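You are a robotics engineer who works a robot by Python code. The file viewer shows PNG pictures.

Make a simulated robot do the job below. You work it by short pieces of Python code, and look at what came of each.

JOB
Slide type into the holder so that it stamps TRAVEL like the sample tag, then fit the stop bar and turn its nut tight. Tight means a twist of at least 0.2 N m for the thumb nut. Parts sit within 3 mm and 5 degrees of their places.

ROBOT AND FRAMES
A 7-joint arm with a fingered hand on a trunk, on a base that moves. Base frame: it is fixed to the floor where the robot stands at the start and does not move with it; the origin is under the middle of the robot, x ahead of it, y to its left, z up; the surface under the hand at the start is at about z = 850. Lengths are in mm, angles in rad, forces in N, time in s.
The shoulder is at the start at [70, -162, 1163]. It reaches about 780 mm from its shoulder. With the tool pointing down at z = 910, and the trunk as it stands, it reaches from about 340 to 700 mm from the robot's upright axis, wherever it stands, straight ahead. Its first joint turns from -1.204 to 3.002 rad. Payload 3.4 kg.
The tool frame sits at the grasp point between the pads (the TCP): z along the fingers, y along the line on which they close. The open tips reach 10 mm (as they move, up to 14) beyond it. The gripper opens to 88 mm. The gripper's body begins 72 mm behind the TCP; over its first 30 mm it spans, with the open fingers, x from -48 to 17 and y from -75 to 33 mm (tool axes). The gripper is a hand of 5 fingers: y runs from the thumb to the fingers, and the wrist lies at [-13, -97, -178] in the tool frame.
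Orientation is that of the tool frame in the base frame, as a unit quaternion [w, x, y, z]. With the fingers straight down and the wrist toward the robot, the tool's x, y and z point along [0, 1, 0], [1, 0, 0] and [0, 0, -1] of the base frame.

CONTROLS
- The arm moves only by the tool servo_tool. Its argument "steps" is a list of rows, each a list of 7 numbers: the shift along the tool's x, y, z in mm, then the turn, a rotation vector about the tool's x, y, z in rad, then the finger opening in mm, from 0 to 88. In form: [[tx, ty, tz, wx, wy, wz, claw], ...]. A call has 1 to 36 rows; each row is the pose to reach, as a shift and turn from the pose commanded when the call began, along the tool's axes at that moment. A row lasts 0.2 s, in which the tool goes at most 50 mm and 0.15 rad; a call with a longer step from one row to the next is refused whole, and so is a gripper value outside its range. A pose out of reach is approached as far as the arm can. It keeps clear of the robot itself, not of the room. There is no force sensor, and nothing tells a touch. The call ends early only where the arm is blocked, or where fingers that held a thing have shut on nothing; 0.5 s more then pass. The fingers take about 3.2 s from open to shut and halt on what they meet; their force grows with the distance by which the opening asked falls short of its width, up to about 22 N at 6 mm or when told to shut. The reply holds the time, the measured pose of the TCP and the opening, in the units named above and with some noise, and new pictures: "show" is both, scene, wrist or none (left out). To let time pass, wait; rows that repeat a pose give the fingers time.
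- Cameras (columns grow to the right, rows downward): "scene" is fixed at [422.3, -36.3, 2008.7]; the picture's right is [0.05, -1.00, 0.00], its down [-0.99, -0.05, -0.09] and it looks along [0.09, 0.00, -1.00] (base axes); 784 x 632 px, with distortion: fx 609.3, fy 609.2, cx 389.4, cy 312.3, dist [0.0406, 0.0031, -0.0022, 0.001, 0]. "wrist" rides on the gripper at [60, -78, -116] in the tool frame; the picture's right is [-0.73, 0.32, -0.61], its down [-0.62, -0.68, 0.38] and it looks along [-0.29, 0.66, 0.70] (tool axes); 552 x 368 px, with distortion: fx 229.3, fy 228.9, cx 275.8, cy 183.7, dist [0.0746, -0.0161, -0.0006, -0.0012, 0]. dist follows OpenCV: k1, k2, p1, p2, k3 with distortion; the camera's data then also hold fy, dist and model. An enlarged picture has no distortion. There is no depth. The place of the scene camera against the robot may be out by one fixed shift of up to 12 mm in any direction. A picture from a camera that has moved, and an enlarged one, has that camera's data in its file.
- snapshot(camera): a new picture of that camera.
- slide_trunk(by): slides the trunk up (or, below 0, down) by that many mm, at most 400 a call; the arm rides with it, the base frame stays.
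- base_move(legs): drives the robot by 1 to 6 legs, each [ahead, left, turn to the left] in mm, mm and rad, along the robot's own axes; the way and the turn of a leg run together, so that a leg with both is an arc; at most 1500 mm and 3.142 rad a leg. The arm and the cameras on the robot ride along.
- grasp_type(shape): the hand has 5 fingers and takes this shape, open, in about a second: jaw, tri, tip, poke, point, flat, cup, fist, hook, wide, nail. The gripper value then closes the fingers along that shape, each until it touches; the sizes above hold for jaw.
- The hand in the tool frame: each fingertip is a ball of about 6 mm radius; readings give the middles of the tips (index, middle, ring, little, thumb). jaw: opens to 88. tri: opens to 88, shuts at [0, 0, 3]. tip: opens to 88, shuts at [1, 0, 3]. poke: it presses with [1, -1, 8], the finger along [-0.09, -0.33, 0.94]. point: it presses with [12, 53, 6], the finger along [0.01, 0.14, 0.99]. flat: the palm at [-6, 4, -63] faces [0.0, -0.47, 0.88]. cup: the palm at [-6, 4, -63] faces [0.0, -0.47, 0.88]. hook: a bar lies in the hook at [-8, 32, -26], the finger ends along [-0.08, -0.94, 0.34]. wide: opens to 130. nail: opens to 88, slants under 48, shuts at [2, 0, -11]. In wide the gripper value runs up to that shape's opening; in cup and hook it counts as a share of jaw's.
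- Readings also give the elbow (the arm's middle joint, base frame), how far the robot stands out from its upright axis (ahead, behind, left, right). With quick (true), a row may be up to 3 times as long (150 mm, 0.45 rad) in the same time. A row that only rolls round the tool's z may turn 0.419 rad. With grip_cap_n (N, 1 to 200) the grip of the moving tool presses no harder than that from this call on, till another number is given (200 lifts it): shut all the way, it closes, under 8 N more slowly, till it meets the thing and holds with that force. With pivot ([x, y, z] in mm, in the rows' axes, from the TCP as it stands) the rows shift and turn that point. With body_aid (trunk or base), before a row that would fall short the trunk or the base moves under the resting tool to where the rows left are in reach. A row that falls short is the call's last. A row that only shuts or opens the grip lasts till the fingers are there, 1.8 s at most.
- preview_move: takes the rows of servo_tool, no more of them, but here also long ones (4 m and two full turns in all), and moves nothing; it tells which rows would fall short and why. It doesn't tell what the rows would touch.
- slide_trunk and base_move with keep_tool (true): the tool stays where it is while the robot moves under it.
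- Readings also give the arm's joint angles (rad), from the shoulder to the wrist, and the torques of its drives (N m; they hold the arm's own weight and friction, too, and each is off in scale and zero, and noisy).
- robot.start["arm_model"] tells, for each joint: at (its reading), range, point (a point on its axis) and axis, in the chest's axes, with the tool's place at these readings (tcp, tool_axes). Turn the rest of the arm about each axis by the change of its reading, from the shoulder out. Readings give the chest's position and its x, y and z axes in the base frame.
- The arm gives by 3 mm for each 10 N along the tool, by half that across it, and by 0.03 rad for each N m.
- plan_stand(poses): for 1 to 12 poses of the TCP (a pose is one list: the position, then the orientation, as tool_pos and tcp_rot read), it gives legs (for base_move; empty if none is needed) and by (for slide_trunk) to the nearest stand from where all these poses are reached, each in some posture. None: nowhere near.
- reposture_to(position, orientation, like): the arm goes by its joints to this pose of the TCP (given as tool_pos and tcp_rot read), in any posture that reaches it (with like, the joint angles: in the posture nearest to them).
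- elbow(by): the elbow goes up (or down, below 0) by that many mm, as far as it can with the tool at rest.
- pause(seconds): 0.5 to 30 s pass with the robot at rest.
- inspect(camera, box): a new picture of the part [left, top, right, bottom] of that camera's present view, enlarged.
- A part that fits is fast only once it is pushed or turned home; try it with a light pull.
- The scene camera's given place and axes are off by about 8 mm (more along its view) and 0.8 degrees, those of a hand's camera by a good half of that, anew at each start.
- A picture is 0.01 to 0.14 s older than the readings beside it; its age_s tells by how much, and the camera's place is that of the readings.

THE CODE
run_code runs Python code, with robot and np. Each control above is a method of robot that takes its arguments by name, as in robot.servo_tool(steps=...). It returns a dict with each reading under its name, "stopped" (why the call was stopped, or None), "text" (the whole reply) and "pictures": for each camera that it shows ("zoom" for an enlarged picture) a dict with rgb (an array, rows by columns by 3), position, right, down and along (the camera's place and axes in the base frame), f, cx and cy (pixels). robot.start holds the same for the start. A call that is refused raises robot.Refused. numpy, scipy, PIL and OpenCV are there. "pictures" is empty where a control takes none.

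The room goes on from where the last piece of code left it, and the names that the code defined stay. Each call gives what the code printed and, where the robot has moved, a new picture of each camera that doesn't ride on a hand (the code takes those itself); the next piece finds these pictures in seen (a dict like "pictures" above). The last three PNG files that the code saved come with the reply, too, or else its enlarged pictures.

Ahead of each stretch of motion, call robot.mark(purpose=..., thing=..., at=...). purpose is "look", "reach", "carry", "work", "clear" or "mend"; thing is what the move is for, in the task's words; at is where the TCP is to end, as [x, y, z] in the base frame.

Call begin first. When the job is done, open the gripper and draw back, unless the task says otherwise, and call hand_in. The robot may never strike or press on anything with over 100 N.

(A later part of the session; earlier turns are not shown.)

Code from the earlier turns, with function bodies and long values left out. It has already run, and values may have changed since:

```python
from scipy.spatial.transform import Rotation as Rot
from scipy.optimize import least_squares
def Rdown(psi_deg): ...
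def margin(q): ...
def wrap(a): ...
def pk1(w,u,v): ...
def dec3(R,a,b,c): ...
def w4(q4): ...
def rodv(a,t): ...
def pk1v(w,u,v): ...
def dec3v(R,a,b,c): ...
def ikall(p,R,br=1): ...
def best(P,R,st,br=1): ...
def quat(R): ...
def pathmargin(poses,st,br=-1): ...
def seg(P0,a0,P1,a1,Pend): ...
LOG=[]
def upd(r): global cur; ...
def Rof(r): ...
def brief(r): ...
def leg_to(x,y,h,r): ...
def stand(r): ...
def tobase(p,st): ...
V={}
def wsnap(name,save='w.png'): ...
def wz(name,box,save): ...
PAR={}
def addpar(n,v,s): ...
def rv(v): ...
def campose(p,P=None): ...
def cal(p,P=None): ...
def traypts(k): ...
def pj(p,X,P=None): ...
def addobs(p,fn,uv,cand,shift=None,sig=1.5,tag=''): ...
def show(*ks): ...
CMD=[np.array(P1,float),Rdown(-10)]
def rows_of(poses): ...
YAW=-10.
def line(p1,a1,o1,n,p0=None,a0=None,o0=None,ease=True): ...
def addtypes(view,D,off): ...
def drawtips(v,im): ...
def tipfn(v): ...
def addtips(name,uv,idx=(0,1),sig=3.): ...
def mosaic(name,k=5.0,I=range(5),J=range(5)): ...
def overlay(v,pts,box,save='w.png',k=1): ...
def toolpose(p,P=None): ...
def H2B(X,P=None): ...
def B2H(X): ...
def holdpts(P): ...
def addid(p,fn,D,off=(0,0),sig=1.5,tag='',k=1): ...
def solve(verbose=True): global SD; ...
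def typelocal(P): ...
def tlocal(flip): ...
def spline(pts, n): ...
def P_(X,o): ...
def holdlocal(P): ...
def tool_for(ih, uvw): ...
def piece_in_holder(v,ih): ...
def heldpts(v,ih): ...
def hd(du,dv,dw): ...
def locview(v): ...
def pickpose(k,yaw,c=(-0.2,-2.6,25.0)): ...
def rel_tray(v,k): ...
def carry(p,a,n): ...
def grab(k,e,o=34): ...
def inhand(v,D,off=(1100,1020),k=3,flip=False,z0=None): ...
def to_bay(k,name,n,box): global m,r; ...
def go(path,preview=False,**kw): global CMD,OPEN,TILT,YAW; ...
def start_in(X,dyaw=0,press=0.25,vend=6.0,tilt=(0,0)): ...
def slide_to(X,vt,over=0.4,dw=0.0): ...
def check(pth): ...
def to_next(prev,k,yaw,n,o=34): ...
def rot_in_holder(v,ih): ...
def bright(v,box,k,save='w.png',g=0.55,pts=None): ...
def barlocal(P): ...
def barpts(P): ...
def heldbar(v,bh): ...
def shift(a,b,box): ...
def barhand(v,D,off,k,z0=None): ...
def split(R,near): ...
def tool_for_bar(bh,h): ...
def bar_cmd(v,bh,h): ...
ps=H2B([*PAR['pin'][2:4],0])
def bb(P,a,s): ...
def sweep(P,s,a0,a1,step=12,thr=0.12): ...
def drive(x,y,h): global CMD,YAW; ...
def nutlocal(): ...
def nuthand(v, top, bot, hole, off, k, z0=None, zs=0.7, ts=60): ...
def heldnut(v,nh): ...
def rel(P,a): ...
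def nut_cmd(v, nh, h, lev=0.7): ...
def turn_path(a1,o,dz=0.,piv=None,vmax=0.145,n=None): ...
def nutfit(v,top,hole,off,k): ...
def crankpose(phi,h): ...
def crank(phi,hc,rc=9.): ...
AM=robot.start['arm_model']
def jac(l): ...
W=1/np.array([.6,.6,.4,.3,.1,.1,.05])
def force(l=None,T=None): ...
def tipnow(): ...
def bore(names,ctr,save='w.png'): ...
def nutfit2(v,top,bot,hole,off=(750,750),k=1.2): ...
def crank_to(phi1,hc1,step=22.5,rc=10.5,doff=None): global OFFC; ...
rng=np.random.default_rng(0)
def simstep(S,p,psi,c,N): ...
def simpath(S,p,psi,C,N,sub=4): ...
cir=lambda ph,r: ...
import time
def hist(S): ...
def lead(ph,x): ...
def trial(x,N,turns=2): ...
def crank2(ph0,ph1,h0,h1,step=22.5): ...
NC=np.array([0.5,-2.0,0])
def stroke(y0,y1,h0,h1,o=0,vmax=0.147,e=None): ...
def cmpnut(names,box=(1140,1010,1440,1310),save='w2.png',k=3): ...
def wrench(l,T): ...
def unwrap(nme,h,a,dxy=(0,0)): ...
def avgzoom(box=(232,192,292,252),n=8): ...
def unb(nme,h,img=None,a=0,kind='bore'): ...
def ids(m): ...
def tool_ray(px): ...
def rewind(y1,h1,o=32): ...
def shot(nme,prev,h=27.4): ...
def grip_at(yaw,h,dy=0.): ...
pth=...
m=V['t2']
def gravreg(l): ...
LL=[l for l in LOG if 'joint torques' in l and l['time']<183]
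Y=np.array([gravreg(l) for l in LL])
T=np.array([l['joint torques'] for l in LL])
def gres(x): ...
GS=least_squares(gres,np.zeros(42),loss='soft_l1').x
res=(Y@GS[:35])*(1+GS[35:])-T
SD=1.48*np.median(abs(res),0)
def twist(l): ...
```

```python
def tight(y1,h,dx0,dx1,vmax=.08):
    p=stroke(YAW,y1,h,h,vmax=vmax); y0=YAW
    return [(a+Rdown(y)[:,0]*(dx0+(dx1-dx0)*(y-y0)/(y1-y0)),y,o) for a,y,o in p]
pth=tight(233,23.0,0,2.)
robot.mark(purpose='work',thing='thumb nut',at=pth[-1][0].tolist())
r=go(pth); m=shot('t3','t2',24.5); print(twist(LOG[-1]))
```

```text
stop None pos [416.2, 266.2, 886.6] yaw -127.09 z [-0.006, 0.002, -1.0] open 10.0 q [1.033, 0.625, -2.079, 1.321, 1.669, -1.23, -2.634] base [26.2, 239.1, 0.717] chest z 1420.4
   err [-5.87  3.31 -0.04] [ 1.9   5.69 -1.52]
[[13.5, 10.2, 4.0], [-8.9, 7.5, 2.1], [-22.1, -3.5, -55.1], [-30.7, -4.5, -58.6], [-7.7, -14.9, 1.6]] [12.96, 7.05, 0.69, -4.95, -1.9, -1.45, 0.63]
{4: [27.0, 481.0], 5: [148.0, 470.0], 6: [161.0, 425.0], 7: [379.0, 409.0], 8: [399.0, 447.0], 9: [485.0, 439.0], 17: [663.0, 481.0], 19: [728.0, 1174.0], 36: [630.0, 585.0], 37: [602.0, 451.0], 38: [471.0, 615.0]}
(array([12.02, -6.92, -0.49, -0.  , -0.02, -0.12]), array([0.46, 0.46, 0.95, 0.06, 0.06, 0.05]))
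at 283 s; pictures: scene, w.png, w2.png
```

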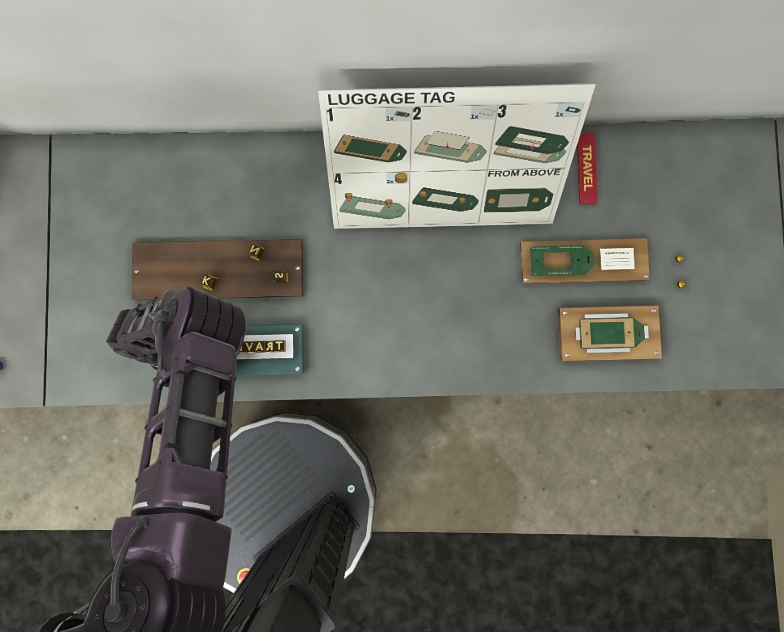

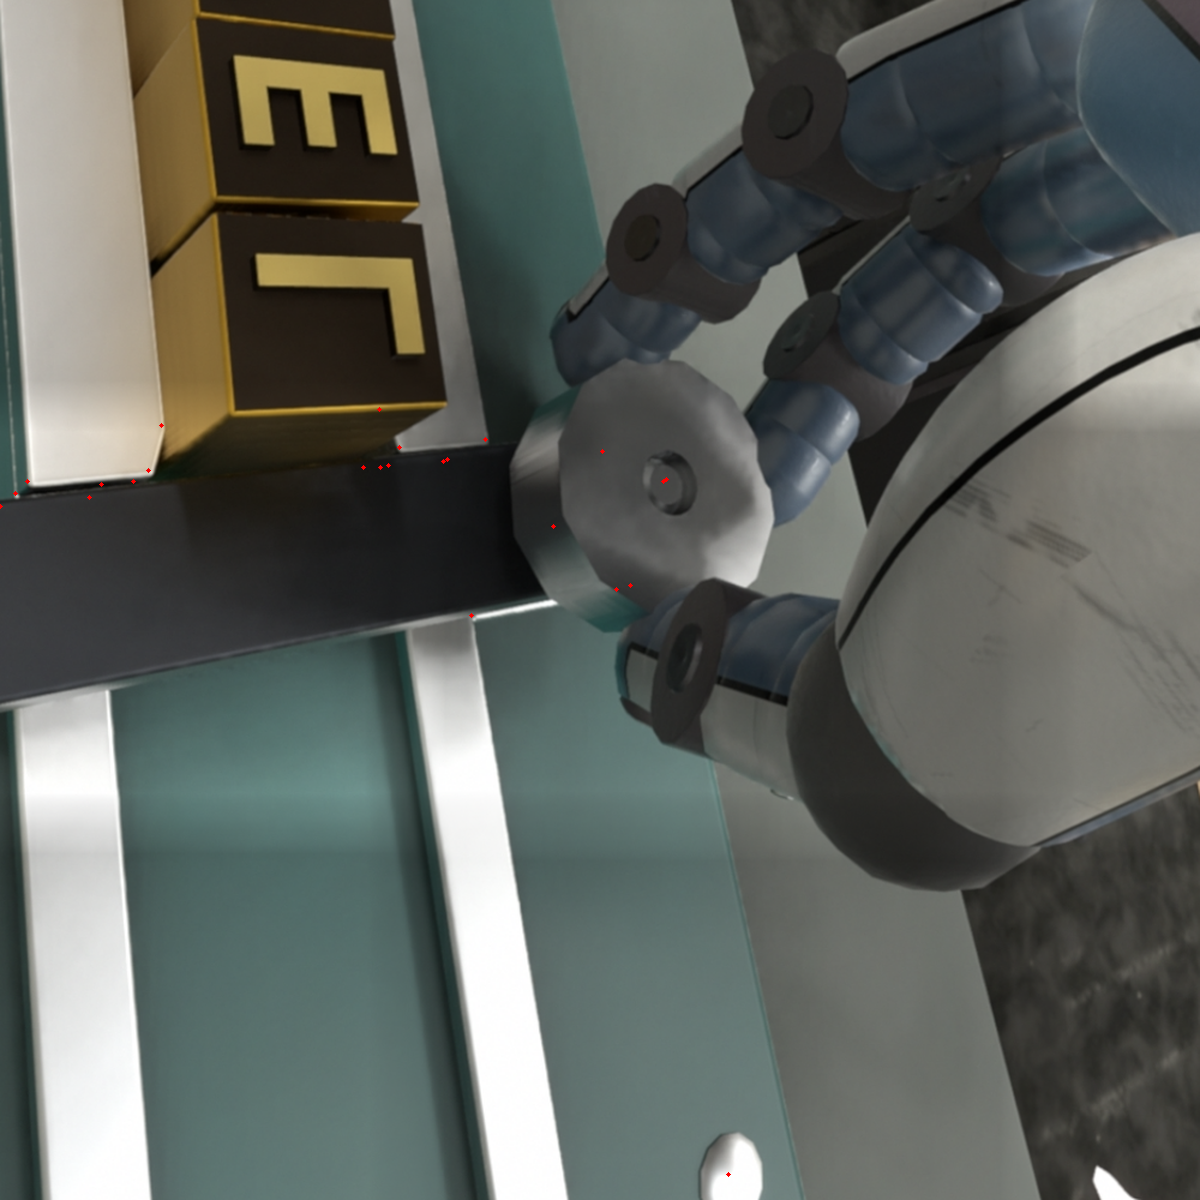

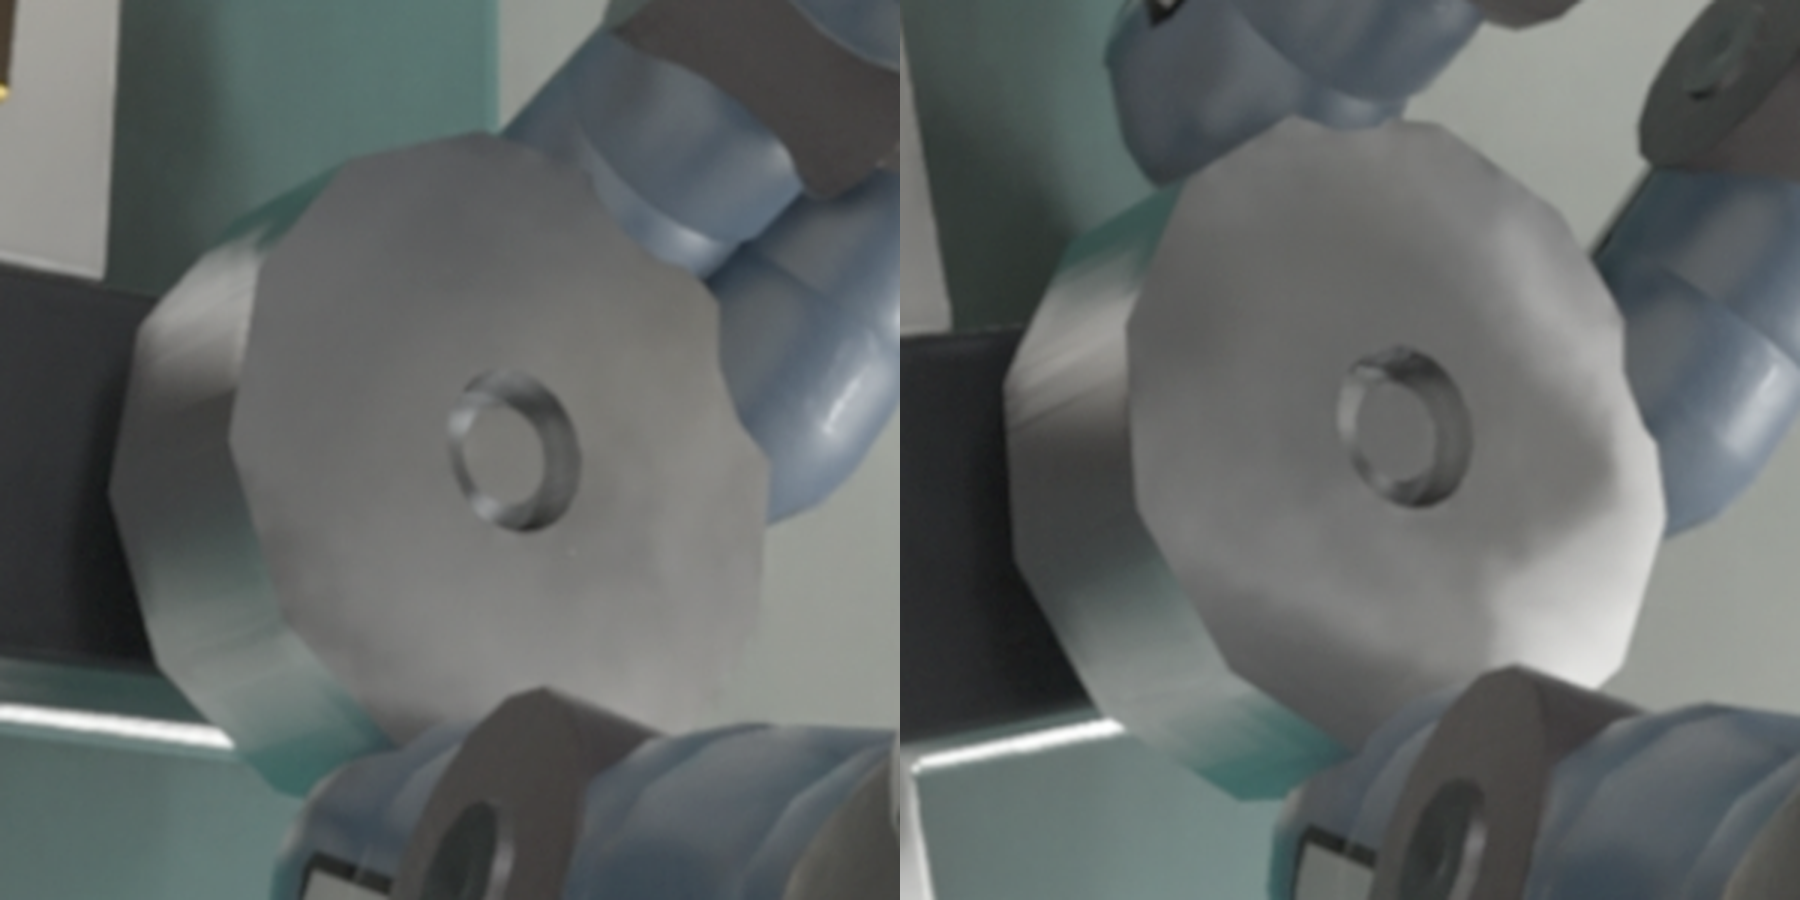

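```python
m=V['t3']
addid(m,holdpts,{4:(30,486),5:(151,475),6:(164,429),8:(402,449),9:(489,443),38:(474,617),19:(731,1178)},(750,750),k=1.2,tag='t3'); locview(m)
xb=nutfit(m,[(227,327),(239,505),(329,665),(766,520),(721,666),(540,123),(653,205),(286,184)],[(505,427)],(1140,1010),3)
def off_at(yaw,h,xn,yn): return grip_at(yaw,h)+Rdown(yaw)@(NC-[xn,yn,0])
c=CMD[0]
pth=[(c,233,31)]+[(off_at(233+17*t,23.1,-1.5-6.3*t,-2-.5*t),233+17*t,31) for t in(.17,.5,.83,1)]
pth+=[(pth[-1][0],250,0)]
if check(pth):
    robot.mark(purpose='reach',thing='thumb nut',at=pth[-1][0].tolist())
    r=go(pth); m=shot('u1','t3',24.5); print(twist(LOG[-1]))
```

```text
vt3 [ 0.18 -0.42 -0.23  0.93 -0.19 -0.4 ] sd [0.14 0.11 0.32 3.42 3.78 2.07] maxres 0.8
nut top h 24.64 flat normal 26.1 (mod 30) [-0.02 -0.06] maxres 2.4
6 rows; max step 2.3 0.098
every row is in reach
stop None pos [430.4, 259.4, 886.0] yaw -110.15 z [-0.004, 0.003, -1.0] open 14.0 q [1.072, 0.59, -2.166, 1.37, 1.531, -1.253, -2.747] base [26.4, 239.0, 0.716] chest z 1422.0
   err [ 1.87 -1.18 -0.74] [ 2.66  3.59 -2.59]
[[6.2, 1.2, 1.3], [-7.4, 12.5, 3.4], [-21.0, -5.6, -49.9], [-30.4, -6.5, -56.2], [2.9, -12.5, 0.9]] [10.16, -0.75, 3.25, 0.85, 1.12, -0.31, -0.13]
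{4: [206.0, 398.0], 5: [308.0, 421.0], 6: [329.0, 385.0], 7: [520.0, 431.0], 8: [529.0, 471.0], 9: [608.0, 488.0], 16: [106.0, 458.0], 17: [767.0, 564.0], 36: [710.0, 682.0], 37: [712.0, 545.0], 38: [556.0, 659.0]}
(array([-5.02,  1.21,  2.04,  0.01,  0.03,  0.02]), array([0.45, 0.47, 0.98, 0.06, 0.06, 0.05]))
at 287 s; pictures: scene, w.png, w2.png
```

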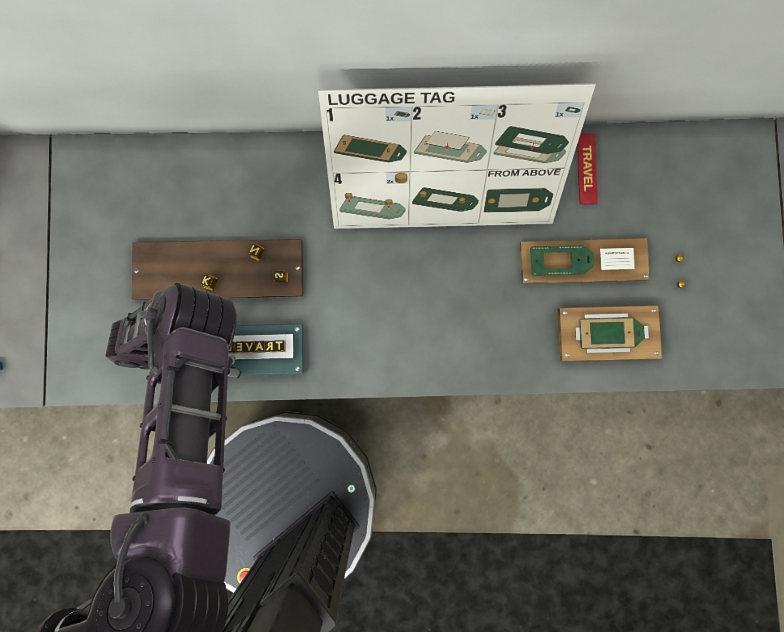

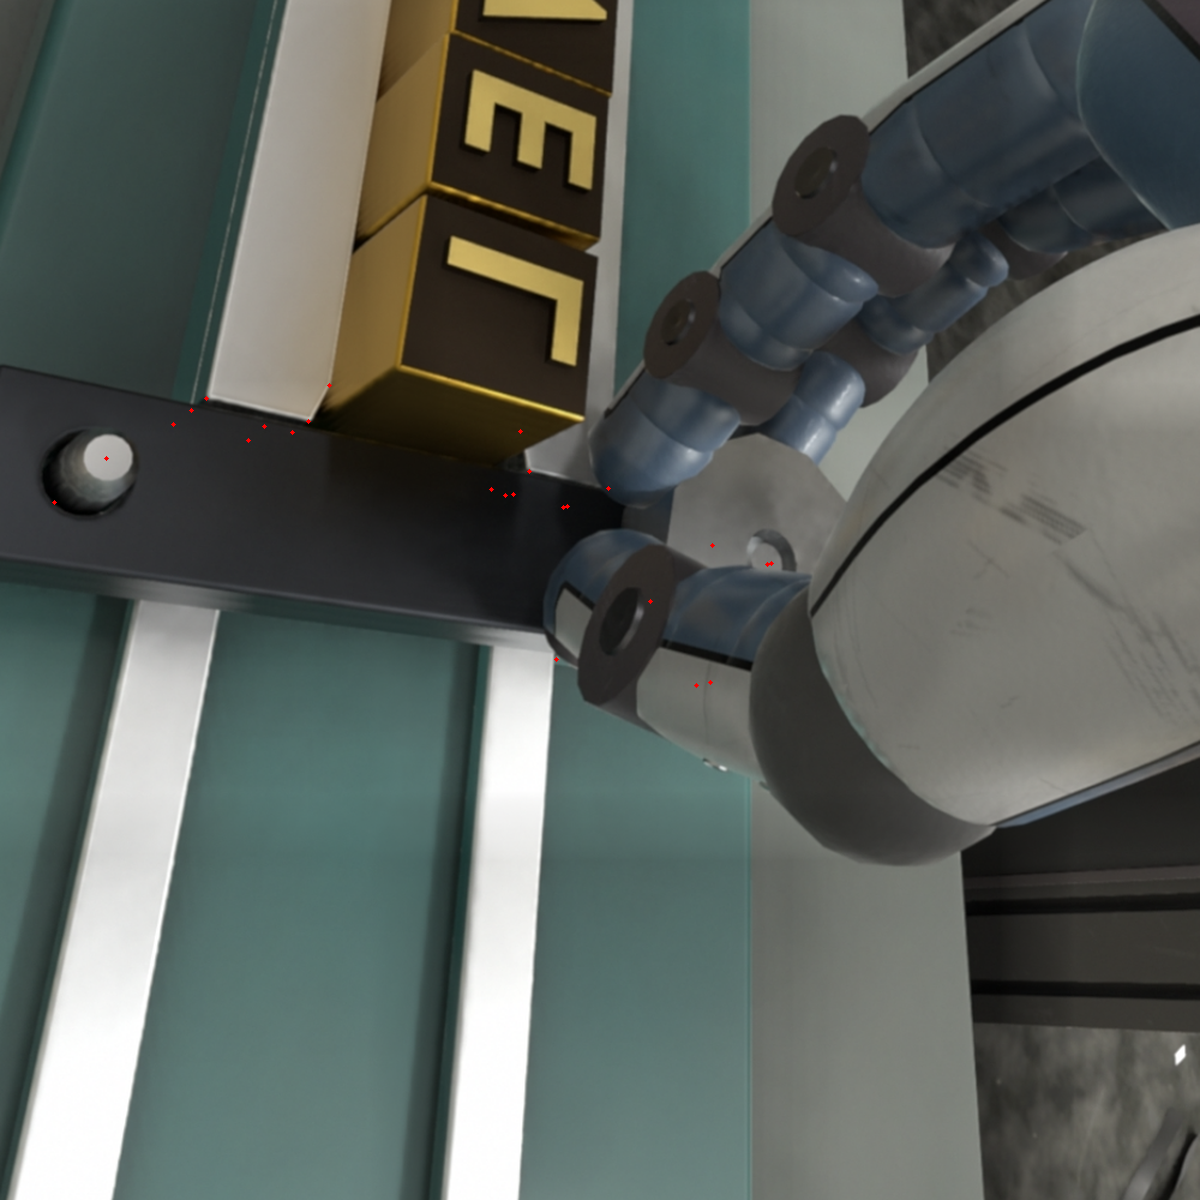

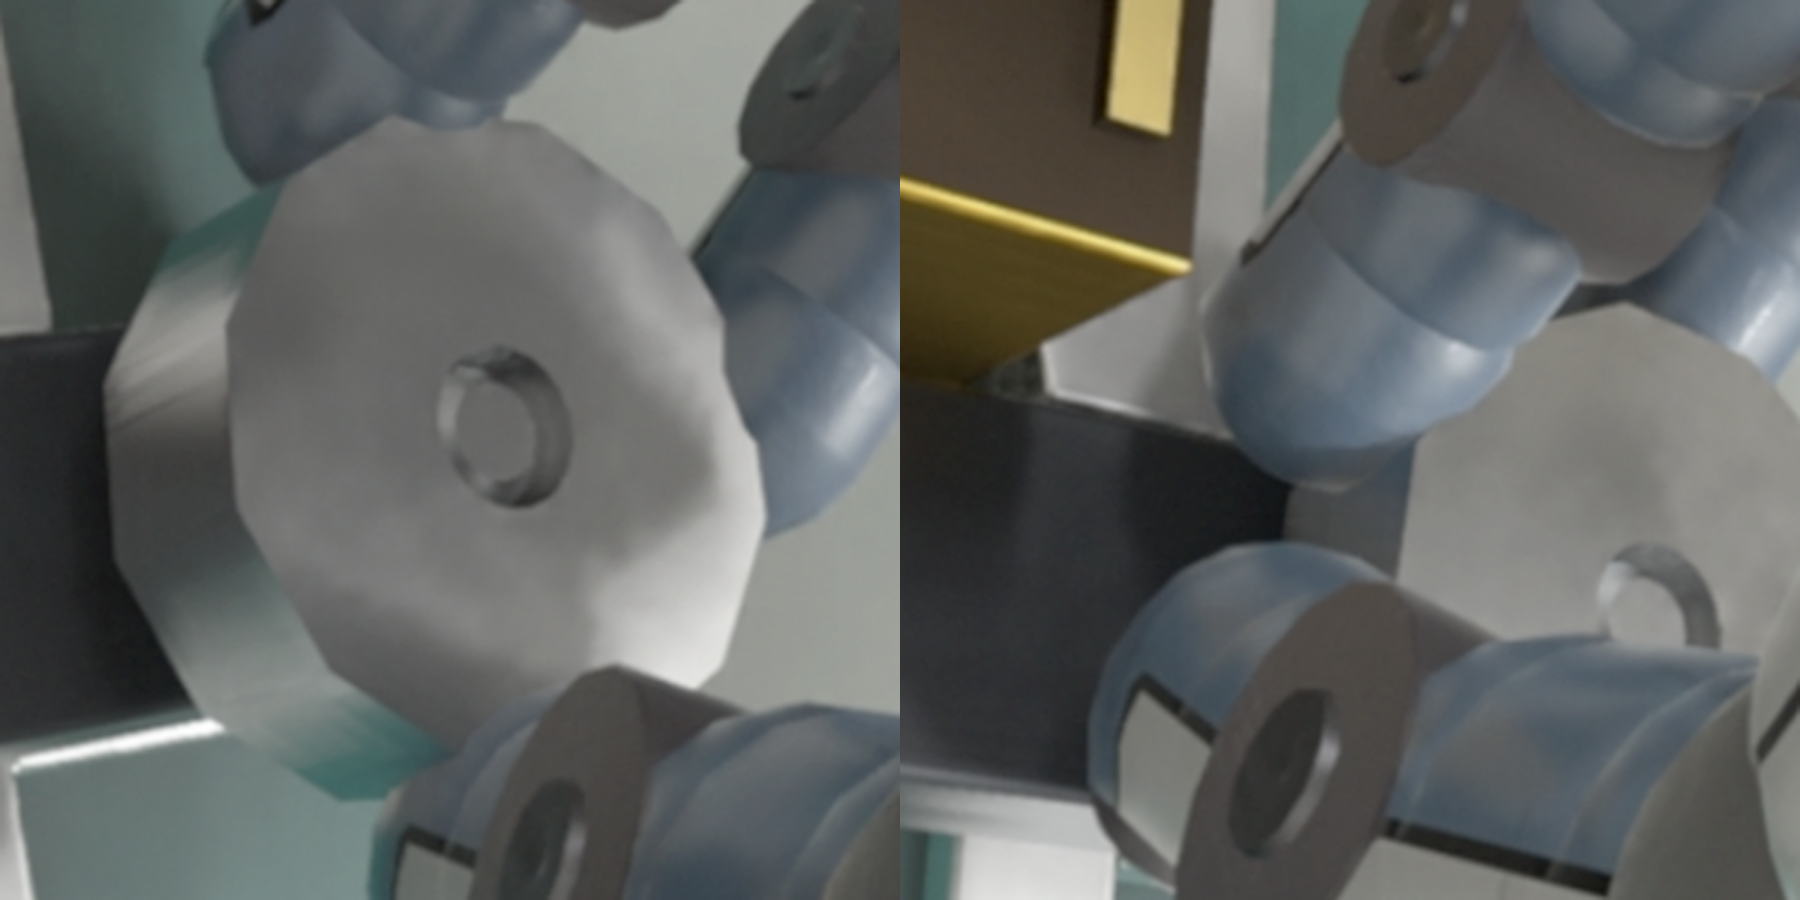

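```python
m=V['u1']
addid(m,holdpts,{16:(108,458),4:(208,397),5:(311,420),6:(331,385),8:(531,469)},(750,750),k=1.2,tag='u1'); locview(m)
xb=nutfit(m,[(724,302),(517,440)],[(759,622)],(1140,1010),3)
for n in('t1','t2','t3','u1'):
    pt,Rt=toolpose(V[n]); print(n,'stud in tool',(ps+[0,0,21]-pt)@Rt)
def gnew(P,xn,yn):
    n=len(P['mu']); st=dict(N=np.tile([xn,yn],(n,1))+P['e'],X=np.tile([[6.7,20.],[-7.5,20.],[0.,-23.]],(n,1,1)),s=np.zeros((n,3)),th=0.)
    st['a']=None; return st
def gstep(P,st,xn,yn,th,nit):
    N,X,s=st['N'],st['X'],st['s']; c0=st.get('c',np.array([xn,yn],float)); th0=st['th']; X0=np.array([6.7,-7.5,0]); sg=np.array([-1,-1,1.]); best=np.zeros(len(N))
    for it in range(1,nit+1):
        c=c0+(np.array([xn,yn])-c0)*it/nit; t=th0+(th-th0)*it/nit
        r=X-N[:,None]; dd=np.linalg.norm(r,axis=2); e=r/dd[...,None]; tc=np.stack([-e[...,1],e[...,0]],-1)
        a=np.arctan2(e[...,1],e[...,0])+np.radians(t)
        Fn=8*np.clip(18.6-dd,0,None)
        if st['a'] is not None: s=s+10*16*((a-st['a']+np.pi)%(2*np.pi)-np.pi)
        st['a']=a; lim=P['mu'][:,None]*Fn; s=np.clip(s,-lim,lim)
        F=-Fn[...,None]*e+s[...,None]*tc   # on the nut
        fx=-P['k']*(X[...,0]-X0); yy=-sg*X[...,1]
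        fy=sg*np.minimum(P['F']+P['ky'][:,None]*(yy-[12.5,12.5,18.5]),4*(yy-[0,0,5]))
        dX=(np.stack([fx,fy],-1)-F)*.05
        dN=(P['ka'][:,None]*(c+P['e']-N)+F.sum(1))*.02
        X=X+dX.clip(-.2,.2); N=N+dN
        T=s.sum(1)*13.1; best=np.maximum(best,T)
    st.update(N=N,X=X,s=s,c=np.array([xn,yn],float),th=th,F=F.sum(1),T=T,best=best); return st
def gfit(P):
    cst=0; out=[]
    def ob(st,N,X,F,T,wi=1):
        out.append({k:st[k].copy() for k in 'NXFT'})
        w=np.array([wi/3,1/1.5,1/1.2])[:,None]
        return (((st['N']-N)/1.2)**2).sum(1)+(((st['X']-X)*w)**2).sum((1,2))+(((st['F']-F)/2)**2).sum(1)+((st['T']-T)/55)**2
    st=gnew(P,.5,-2); gstep(P,st,.5,-2,0,150)
    gstep(P,st,.5,-2,45,400); gstep(P,st,.5,-2,45,40); cst=cst+ob(st,[2,-1.6],[[.4,11.7],[-7.8,9.2],[-4.2,-17.3]],[6.6,-1.6],210,.3)
    gstep(P,st,-1.5,-2,59,200); gstep(P,st,-1.5,-2,59,40); cst=cst+ob(st,[3.5,-1.6],[[13.5,10.2],[-8.9,7.5],[-7.7,-14.9]],[13.7,-1.7],120)
    st=gnew(P,-7.8,-2.5); gstep(P,st,-7.8,-2.5,0,400); cst=cst+ob(st,[-9.7,-2.5],[[6.2,1.2],[-7.4,12.5],[2.9,-12.5]],[-5.1,.6],-20)
    return cst,out,st
def mkP(Z): return dict(mu=Z[:,0],k=Z[:,1:4],F=np.c_[Z[:,4]/2,Z[:,4]/2,Z[:,4]],ky=Z[:,5],ka=Z[:,6],e=Z[:,7:9])
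lo=np.array([.2,.2,.5,1,10,0,1.5,-1.5,-1.5]); hi=np.array([1.3,3,6,6,30,2,4,1.5,1.5])
Z=rng.uniform(lo,hi,(3000,9)); t0=time.time()
for g in range(3):
    cst,out,stu=gfit(mkP(Z)); ii=np.argsort(cst)[:60]
    if g<2: Z=np.clip(Z[rng.choice(ii,3000)]+rng.normal(size=(3000,9))*(hi-lo)*.08,lo,hi)
for i in ii[:4]:
    print(cst[i].round(1),Z[i])
    for o in out: print('    ',o['N'][i],o['X'][i].ravel().round(1),o['F'][i],o['T'][i].round())
print(np.percentile(Z[ii],[10,50,90],axis=0),time.time()-t0)
```

```text
vu1 [ 0.14  0.14 -0.07  0.08 -0.25 -0.96] sd [0.19 0.25 0.56 3.95 3.92 3.24] maxres 0.5
nut top h 24.38 flat normal 25.7 (mod 30) [ 0.07 -0.12] maxres 1.2
t1 stud in tool [ 0.03 -2.32  2.71]
t2 stud in tool [ 2.39 -2.33  2.56]
t3 stud in tool [ 3.53 -2.43  1.67]
u1 stud in tool [-10.43  -3.06   0.68]
24.2 [ 0.36  2.13  3.13  3.6  21.69  1.65  2.56 -0.82 -0.3 ]
     [ 2.04 -2.02] [ 13.3  10.4  -8.5  11.8  -4.7 -16.2] [6.13 0.67] 215.0
     [ 3.3 -2.8] [ 12.2  11.5  -8.4  10.4  -6.4 -14.6] [14.4 -1.3] 207.0
     [-10.12  -2.58] [  6.7   5.9  -8.6  14.3   2.  -14. ] [-3.84  0.57] 10.0
27.2 [ 0.36  2.23  3.05  3.33 19.17  1.74  2.37 -1.18 -0.96]
     [ 2.04 -2.62] [ 11.6  11.5  -8.2  11.7  -4.5 -17.1] [6.53 0.8 ] 188.0
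     [ 3.24 -3.27] [ 10.9  12.   -8.2  10.4  -6.4 -15.5] [14.07 -0.73] 191.0
     [-10.64  -3.24] [  6.7   7.   -8.4  13.8   2.  -14.6] [-3.97  0.53] 8.0
29.1 [ 0.33  2.34  3.31  3.74 19.86  2.    1.99 -0.8  -0.28]
     [ 3.67 -2.56] [ 11.   12.7  -8.3  10.6  -4.1 -16.5] [ 7.98 -0.57] 160.0
     [ 5.12 -3.25] [ 10.   13.   -8.    9.2  -5.5 -14.8] [14.75 -1.93] 159.0
     [-11.26  -3.25] [  6.7   7.5  -8.   13.6   1.9 -14.1] [-5.39 -0.97] 4.0
32.6 [ 0.39  2.84  2.92  3.78 24.37  1.95  2.87 -1.38 -0.81]
     [ 1.08 -2.36] [ 11.9  10.3  -8.3  12.1  -4.8 -16.5] [5.71 1.28] 251.0
     [ 2.24 -3.04] [ 11.2  11.1  -8.4  10.9  -6.6 -15.1] [14.74 -0.66] 246.0
     [-11.51  -3.48] [  6.7   6.2  -8.4  13.2   2.4 -12.7] [-6.74 -0.5 ] 11.0
[[ 0.36  1.98  1.42  2.53 19.63  1.62  1.78 -1.5  -1.38]
 [ 0.45  2.49  2.57  2.83 21.76  1.84  2.16 -1.08 -0.97]
 [ 0.48  2.92  3.59  3.34 24.48  2.    2.42 -0.77 -0.45]] 5.137850046157837
at 287 s; pictures: none, as the robot has not moved
```

```python
def gtry(paths):
    K=len(paths); idx=np.tile(ii[:40],K); P=mkP(Z[idx]); res=[]
    for p in paths:
        Pp=mkP(Z[ii[:40]]); st={k:(v[ii[:40]].copy() if k in('N','X','s','a') else v) for k,v in stu.items()}; o=[]
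        for xn,yn,th in p:
            gstep(Pp,st,xn,yn,th,220); o.append((np.percentile(st['T'],[10,50]).round(),np.median(st['F'],0).round(),np.median(st['N'],0).round(1),np.median(st['X'],0).ravel().round(1)))
        res.append(o)
    return res
cands=[[(x*.5-3.9,-2.5+y*.5,th*.5),(x,-2.5+y,th)] for th in(20,35) for x in(-8,-2,4,10,16) for y in(-5,0,5)]
for p,o in zip(cands,gtry(cands)): print(p[-1],'half',o[0][0],'end',*o[1])
```

```text
(-8, -7.5, 20) half [21. 25.] end [52. 59.] [-11.   1.] [-14.3  -7.8] [ 6.7  6.5 -6.6  8.6  3.  -8.8]
(-8, -2.5, 20) half [15. 23.] end [28. 37.] [-10.  -2.] [-14.   -4.4] [  6.7   6.5  -6.5  11.3   2.5 -10.1]
(-8, 2.5, 20) half [12. 20.] end [ 8. 17.] [-9. -6.] [-13.4  -1.4] [  6.7   6.5  -6.   13.7   1.8 -10.3]
(-2, -7.5, 20) half [65. 74.] end [103. 130.] [-17.   5.] [-11.3  -5.8] [  6.7   6.5  -4.8  10.5   3.5 -13.3]
(-2, -2.5, 20) half [63. 78.] end [100. 125.] [-15.   2.] [-10.5  -2.6] [  6.7   6.5  -3.9  12.8   2.2 -13.6]
(-2, 2.5, 20) half [55. 71.] end [ 85. 108.] [-15.  -3.] [-10.2  -0.2] [  7.1   6.5  -3.6  14.7   1.4 -12.7]
(4, -7.5, 20) half [ 99. 127.] end [ 68. 156.] [-18.   8.] [-6.3 -4.4] [  8.1   6.8  -5.   12.5   2.9 -17.3]
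(4, -2.5, 20) half [ 86. 115.] end [ 95. 170.] [-20.   3.] [-7.6 -2. ] [  8.5   6.7  -2.8  13.8   1.9 -15.5]
(4, 2.5, 20) half [ 74. 101.] end [113. 166.] [-22.  -2.] [-8.   0.3] [  8.9   6.3  -2.   15.4   1.4 -13.7]
(10, -7.5, 20) half [ 99. 135.] end [-10.  93.] [-23.   8.] [-3.1 -4.6] [  9.5   7.7  -6.4  12.3   4.7 -17.8]
(10, -2.5, 20) half [ 89. 123.] end [ 25. 133.] [-26.   2.] [-4.4 -2.3] [ 10.2   7.2  -5.1  14.1   3.8 -15.9]
(10, 2.5, 20) half [ 79. 110.] end [ 57. 153.] [-29.  -2.] [-6.   0.2] [ 10.5   6.2  -1.7  15.7   2.7 -13.9]
(16, -7.5, 20) half [ 71. 132.] end [-53.   3.] [-29.   8.] [ 0.  -4.6] [ 10.6   9.   -7.5  11.2   6.6 -18. ]
(16, -2.5, 20) half [ 77. 129.] end [ 1. 53.] [-32.   2.] [-1.3 -2.4] [ 12.1   8.2  -7.   13.5   5.6 -16.2]
(16, 2.5, 20) half [ 76. 116.] end [58. 99.] [-34.  -2.] [-2.7  0.2] [ 13.    6.4  -5.6  15.7   4.3 -14.1]
(-8, -7.5, 35) half [36. 43.] end [60. 71.] [-12.   1.] [-14.7  -7.6] [ 6.7  6.5 -5.9  8.   2.7 -8.5]
(-8, -2.5, 35) half [27. 35.] end [58. 72.] [-13.  -1.] [-15.2  -4.1] [ 6.7  6.5 -4.5  9.5  1.8 -8.8]
(-8, 2.5, 35) half [19. 27.] end [22. 36.] [-13.  -5.] [-14.9  -1.2] [ 6.7  6.5 -4.  11.7  1.3 -8.6]
(-2, -7.5, 35) half [67. 85.] end [106. 128.] [-18.   5.] [-11.9  -6. ] [  6.7   6.5  -4.8   9.7   3.6 -12.3]
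(-2, -2.5, 35) half [63. 80.] end [106. 131.] [-19.   2.] [-12.1  -2.7] [  6.7   6.5  -2.5  10.7   2.3 -12.2]
(-2, 2.5, 35) half [57. 73.] end [ 77. 104.] [-19.  -3.] [-11.9  -0. ] [  6.7   6.5  -1.9  12.8   1.5 -11.2]
(4, -7.5, 35) half [104. 132.] end [ 78. 149.] [-19.   8.] [-6.6 -4.5] [  7.7   6.8  -4.9  12.4   3.2 -17. ]
(4, -2.5, 35) half [102. 127.] end [104. 184.] [-21.   3.] [-8.1 -1.9] [  8.3   6.7  -2.2  13.4   1.7 -15.2]
(4, 2.5, 35) half [ 97. 122.] end [124. 176.] [-24.  -1.] [-8.9  0.9] [  8.3   6.3   0.   13.7   1.  -13.2]
(10, -7.5, 35) half [108. 167.] end [-5. 95.] [-21.   9.] [-2.2 -4.3] [ 10.2   8.1  -6.9  12.3   3.5 -18.7]
(10, -2.5, 35) half [117. 168.] end [ 41. 150.] [-24.   3.] [-3.2 -1.8] [ 11.3   7.3  -5.9  14.    2.4 -16.7]
(10, 2.5, 35) half [112. 159.] end [ 80. 193.] [-28.  -0.] [-5.9  1.3] [ 11.    5.8   0.5  15.2   0.6 -14.3]
(16, -7.5, 35) half [ 82. 154.] end [-41. -13.] [-25.   9.] [ 1.7 -4.2] [ 11.2   9.8  -7.7  10.7   4.9 -18.9]
(16, -2.5, 35) half [ 95. 167.] end [12. 67.] [-28.   4.] [ 0.4 -1.8] [ 13.2   8.3  -7.6  13.2   3.4 -17. ]
(16, 2.5, 35) half [108. 166.] end [ 72. 113.] [-31.   1.] [-0.8  1.5] [ 14.7   5.6  -7.   15.    2.3 -14.6]
at 287 s; pictures: none, as the robot has not moved
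```

```python
Pp=mkP(Z[ii[:40]])
for x0 in(-3,0,3):
    s0=gnew(Pp,x0,-2); gstep(Pp,s0,x0,-2,0,250)
    for th1,th2 in((0,35),(20,45),(35,60)):
        for x1 in(-3,-6,-9,-13):
            st={k:(v.copy() if hasattr(v,'copy') else v) for k,v in s0.items()}
            gstep(Pp,st,x0,-2,th1,200); gstep(Pp,st,x1,-2,th2,300); b=st['best']; gstep(Pp,st,x1,-2,th2,60)
            print(x0,th1,th2,x1,'T',np.percentile(st['T'],[10,50]).round(),'peak',np.percentile(b,[10,50]).round(),np.median(st['F'],0).round(),np.median(st['N'],0).round(1),np.median(st['X'],0).ravel().round(1))
```

```text
-3 0 35 -3 T [ 88. 109.] peak [124. 158.] [-14.   1.] [-10.9  -2.5] [  6.7   6.5  -4.3  12.9   2.2 -13.3]
-3 0 35 -6 T [46. 60.] peak [102. 147.] [-12.  -1.] [-12.7  -3.5] [  6.7   6.5  -5.7  12.1   2.5 -11.4]
-3 0 35 -9 T [12. 18.] peak [ 98. 141.] [-9. -3.] [-14.3  -4.3] [ 6.7  6.5 -6.8 11.4  2.3 -9.7]
-3 0 35 -13 T [-15. -11.] peak [ 95. 134.] [-5. -4.] [-16.5  -5. ] [ 6.7  6.5 -7.1 10.2  1.4 -7.8]
-3 20 45 -3 T [ 89. 114.] peak [109. 130.] [-17.   0.] [-12.2  -2.6] [  6.7   6.5  -3.2  11.5   2.3 -12. ]
-3 20 45 -6 T [59. 78.] peak [106. 128.] [-14.  -1.] [-13.9  -3.5] [  6.7   6.5  -4.4  10.8   2.2 -10. ]
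-3 20 45 -9 T [33. 43.] peak [106. 128.] [-11.  -3.] [-15.3  -4.2] [ 6.7  6.5 -5.4 10.2  1.8 -8.8]
-3 20 45 -13 T [-4. -1.] peak [106. 128.] [-6. -4.] [-16.9  -4.8] [ 6.7  6.5 -6.6  9.7  1.1 -7.5]
-3 35 60 -3 T [ 99. 122.] peak [103. 127.] [-19.   1.] [-13.2  -2.3] [  6.7   6.5  -1.8   9.5   2.  -10.8]
-3 35 60 -6 T [77. 95.] peak [101. 121.] [-16.  -0.] [-14.9  -2.9] [ 6.7  6.5 -2.8  8.8  1.7 -9.2]
-3 35 60 -9 T [58. 71.] peak [101. 121.] [-13.  -1.] [-16.3  -3.5] [ 6.7  6.5 -3.6  8.4  1.2 -7.9]
-3 35 60 -13 T [32. 39.] peak [101. 121.] [-8. -2.] [-17.9  -4. ] [ 6.7  6.5 -4.7  7.9  0.3 -6.8]
0 0 35 -3 T [100. 144.] peak [172. 271.] [-4.  2.] [-5.9 -1.9] [  9.5   7.2  -7.4  14.8  -0.4 -16.6]
0 0 35 -6 T [42. 63.] peak [157. 232.] [-4.  1.] [-9.1 -2.4] [  6.9   6.8  -7.8  14.4   1.6 -15.3]
0 0 35 -9 T [-1.  3.] peak [146. 207.] [-5. -2.] [-12.5  -3.6] [  6.7   6.5  -8.3  13.1   2.4 -12. ]
0 0 35 -13 T [-15. -11.] peak [135. 186.] [-5. -4.] [-16.4  -5. ] [ 6.7  6.5 -7.1 10.2  1.4 -7.9]
0 20 45 -3 T [104. 222.] peak [196. 279.] [10.  0.] [ 0.8 -2.8] [ 11.4   8.7  -7.8  12.2  -8.  -15.2]
0 20 45 -6 T [41. 72.] peak [196. 282.] [-2.  1.] [-8.  -2.4] [  8.1   6.9  -8.   14.5   0.8 -15.3]
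0 20 45 -9 T [-0.  3.] peak [196. 280.] [-3. -1.] [-11.2  -3.2] [  6.7   6.5  -9.   13.7   2.2 -13.4]
0 20 45 -13 T [-15. -11.] peak [196. 273.] [-5. -4.] [-16.4  -5. ] [ 6.7  6.5 -7.1 10.3  1.4 -7.9]
0 35 60 -3 T [104. 153.] peak [186. 251.] [15. -2.] [ 3.3 -4. ] [ 10.5  10.9  -8.2   9.7  -8.6 -13. ]
0 35 60 -6 T [ 48. 189.] peak [186. 251.] [18. -2.] [ 1.6 -4. ] [ 10.7   9.8  -8.   10.8  -9.8 -13. ]
0 35 60 -9 T [  3. 220.] peak [186. 255.] [20. -2.] [ 0.  -4.1] [ 10.6   9.   -7.7  11.6 -10.7 -12.8]
0 35 60 -13 T [-12. 257.] peak [186. 276.] [23. -3.] [-2.2 -4.3] [ 10.    8.   -7.1  11.9 -12.1 -12.6]
3 0 35 -3 T [111. 238.] peak [204. 252.] [11.  0.] [ 0.9 -3. ] [ 11.8   9.6  -8.1  12.   -8.1 -15.2]
3 0 35 -6 T [ 23. 264.] peak [194. 277.] [12.  0.] [-0.8 -2.9] [ 11.1   9.   -7.7  12.9  -8.9 -15.3]
3 0 35 -9 T [-1. 25.] peak [173. 261.] [5. 0.] [-7.7 -2.4] [  7.5   8.1  -8.8  14.2   0.3 -15.8]
3 0 35 -13 T [-14. -10.] peak [152. 222.] [-5. -4.] [-15.7  -4.4] [ 6.7  6.6 -7.4 11.2  1.5 -9.3]
3 20 45 -3 T [157. 190.] peak [170. 213.] [14. -1.] [ 2.8 -3.7] [ 11.5  10.9  -8.2  10.1  -8.6 -13.8]
3 20 45 -6 T [ 46. 226.] peak [190. 239.] [17. -1.] [ 0.9 -3.7] [ 11.1   9.9  -8.   11.4  -9.8 -13.9]
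3 20 45 -9 T [ -1. 252.] peak [205. 268.] [18. -1.] [-0.8 -3.6] [ 10.7   8.7  -7.7  12.4 -10.7 -13.9]
3 20 45 -13 T [-13.  -6.] peak [203. 287.] [-0. -3.] [-11.9  -4. ] [  6.7   7.   -7.2  12.4   1.1 -12.2]
3 35 60 -3 T [104. 123.] peak [130. 163.] [18. -4.] [ 4.7 -4.7] [ 10.2  11.5  -8.1   8.1  -9.  -11.3]
3 35 60 -6 T [125. 147.] peak [144. 171.] [21. -4.] [ 3.1 -4.8] [ 10.4  10.8  -8.1   9.1 -10.1 -11.3]
3 35 60 -9 T [145. 170.] peak [163. 184.] [25. -4.] [ 1.6 -4.9] [ 10.4  10.1  -8.   10.1 -11.3 -11.4]
3 35 60 -13 T [139. 192.] peak [183. 212.] [28. -4.] [-0.6 -4.8] [ 10.    9.   -7.8  11.1 -12.8 -11.4]
at 287 s; pictures: none, as the robot has not moved
```

```python
def meantw(n=2):
    S_=[twist(LOG[-1])[0]]
    for i in range(n): upd(robot.pause(seconds=0.5)); S_.append(twist(LOG[-1])[0])
    S_=np.array(S_); print('Mz',S_[:,5].round(3).tolist(),'F tool',(S_[:,:3].mean(0)@Rdown(YAW)).round(1),[cur['fingertips'][i] for i in(0,1,4)]); print([l['joint torques'][4:] for l in LOG[-n-1:]])
c=CMD[0]
pth=[(c,250,31)]+[(off_at(250+5*t,23.3,-7.8+8.3*t,-2.5+.3*t),250+5*t,31) for t in(.25,.75,1)]
pth+=[(pth[-1][0],255,0)]
if check(pth):
    robot.mark(purpose='reach',thing='thumb nut',at=pth[-1][0].tolist())
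    r=go(pth); meantw(1); m=shot('u2','t2',24.5); overlay(m,holdpts(PAR),(750,750,1750,1750),'w0.png',1.2)
    pth=[(off_at(255-18*t,23.1,.5-1.*t,-2.2),255-18*t,0) for t in(.12,.37,.63,.88,1)]
    robot.mark(purpose='work',thing='thumb nut',at=pth[-1][0].tolist())
    r=go(pth); meantw(1); m=shot('u3','u2',24.5)
```

```text
5 rows; max step 4.1 0.044
every row is in reach
stop None pos [419.7, 263.0, 887.0] yaw -105.29 z [-0.005, 0.005, -1.0] open 14.0 q [1.077, 0.572, -2.185, 1.417, 1.482, -1.26, -2.737] base [26.3, 239.0, 0.716] chest z 1421.8
   err [-1.3  -0.66  0.06] [ 4.75  5.43 -5.02]
Mz [0.076, -0.092] F tool [-2.5 -0.3 -0.7] [[5.4, 9.8, 3.2], [-9.4, 10.6, 3.3], [-1.1, -19.6, 2.1]]
[[0.07, -0.56, 0.04], [1.16, -0.01, -0.04]]
[[5.4, 9.8, 3.2], [-9.4, 10.6, 3.3], [-20.5, -4.5, -54.6], [-31.0, -3.9, -59.0], [-1.1, -19.6, 2.1]] [9.55, -1.8, 3.25, 0.82, 1.16, -0.01, -0.04]
{4: [146.0, 311.0], 5: [247.0, 345.0], 6: [273.0, 313.0], 7: [464.0, 380.0], 8: [470.0, 420.0], 9: [549.0, 447.0], 16: [34.0, 352.0], 17: [700.0, 530.0], 36: [645.0, 657.0], 37: [659.0, 522.0], 38: [485.0, 615.0]}
stop None pos [422.1, 261.2, 886.7] yaw -122.77 z [-0.001, 0.002, -1.0] open 13.2 q [1.038, 0.621, -2.093, 1.34, 1.618, -1.243, -2.649] base [26.3, 239.0, 0.716] chest z 1420.8
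   err [ 0.81 -2.12 -0.04] [2.49 1.35 3.97]
Mz [-0.13, -0.231] F tool [-5.6 -1.  -0.3] [[6.2, 8.7, 2.5], [-6.0, 11.9, 4.1], [-4.6, -18.5, 2.0]]
[[1.06, 0.53, -0.06], [1.25, 0.07, 0.07]]
[[6.2, 8.7, 2.5], [-6.0, 11.9, 4.1], [-20.7, -4.0, -55.5], [-31.0, -3.9, -59.0], [-4.6, -18.5, 2.0]] [11.08, -0.97, 4.16, 0.77, 1.25, 0.07, 0.07]
{4: [91.0, 501.0], 5: [206.0, 497.0], 6: [221.0, 453.0], 7: [431.0, 449.0], 8: [448.0, 487.0], 9: [531.0, 484.0], 17: [705.0, 535.0], 36: [666.0, 639.0], 37: [645.0, 503.0], 38: [509.0, 659.0]}
at 294 s; pictures: scene, w0.png, w.png, w2.png
```

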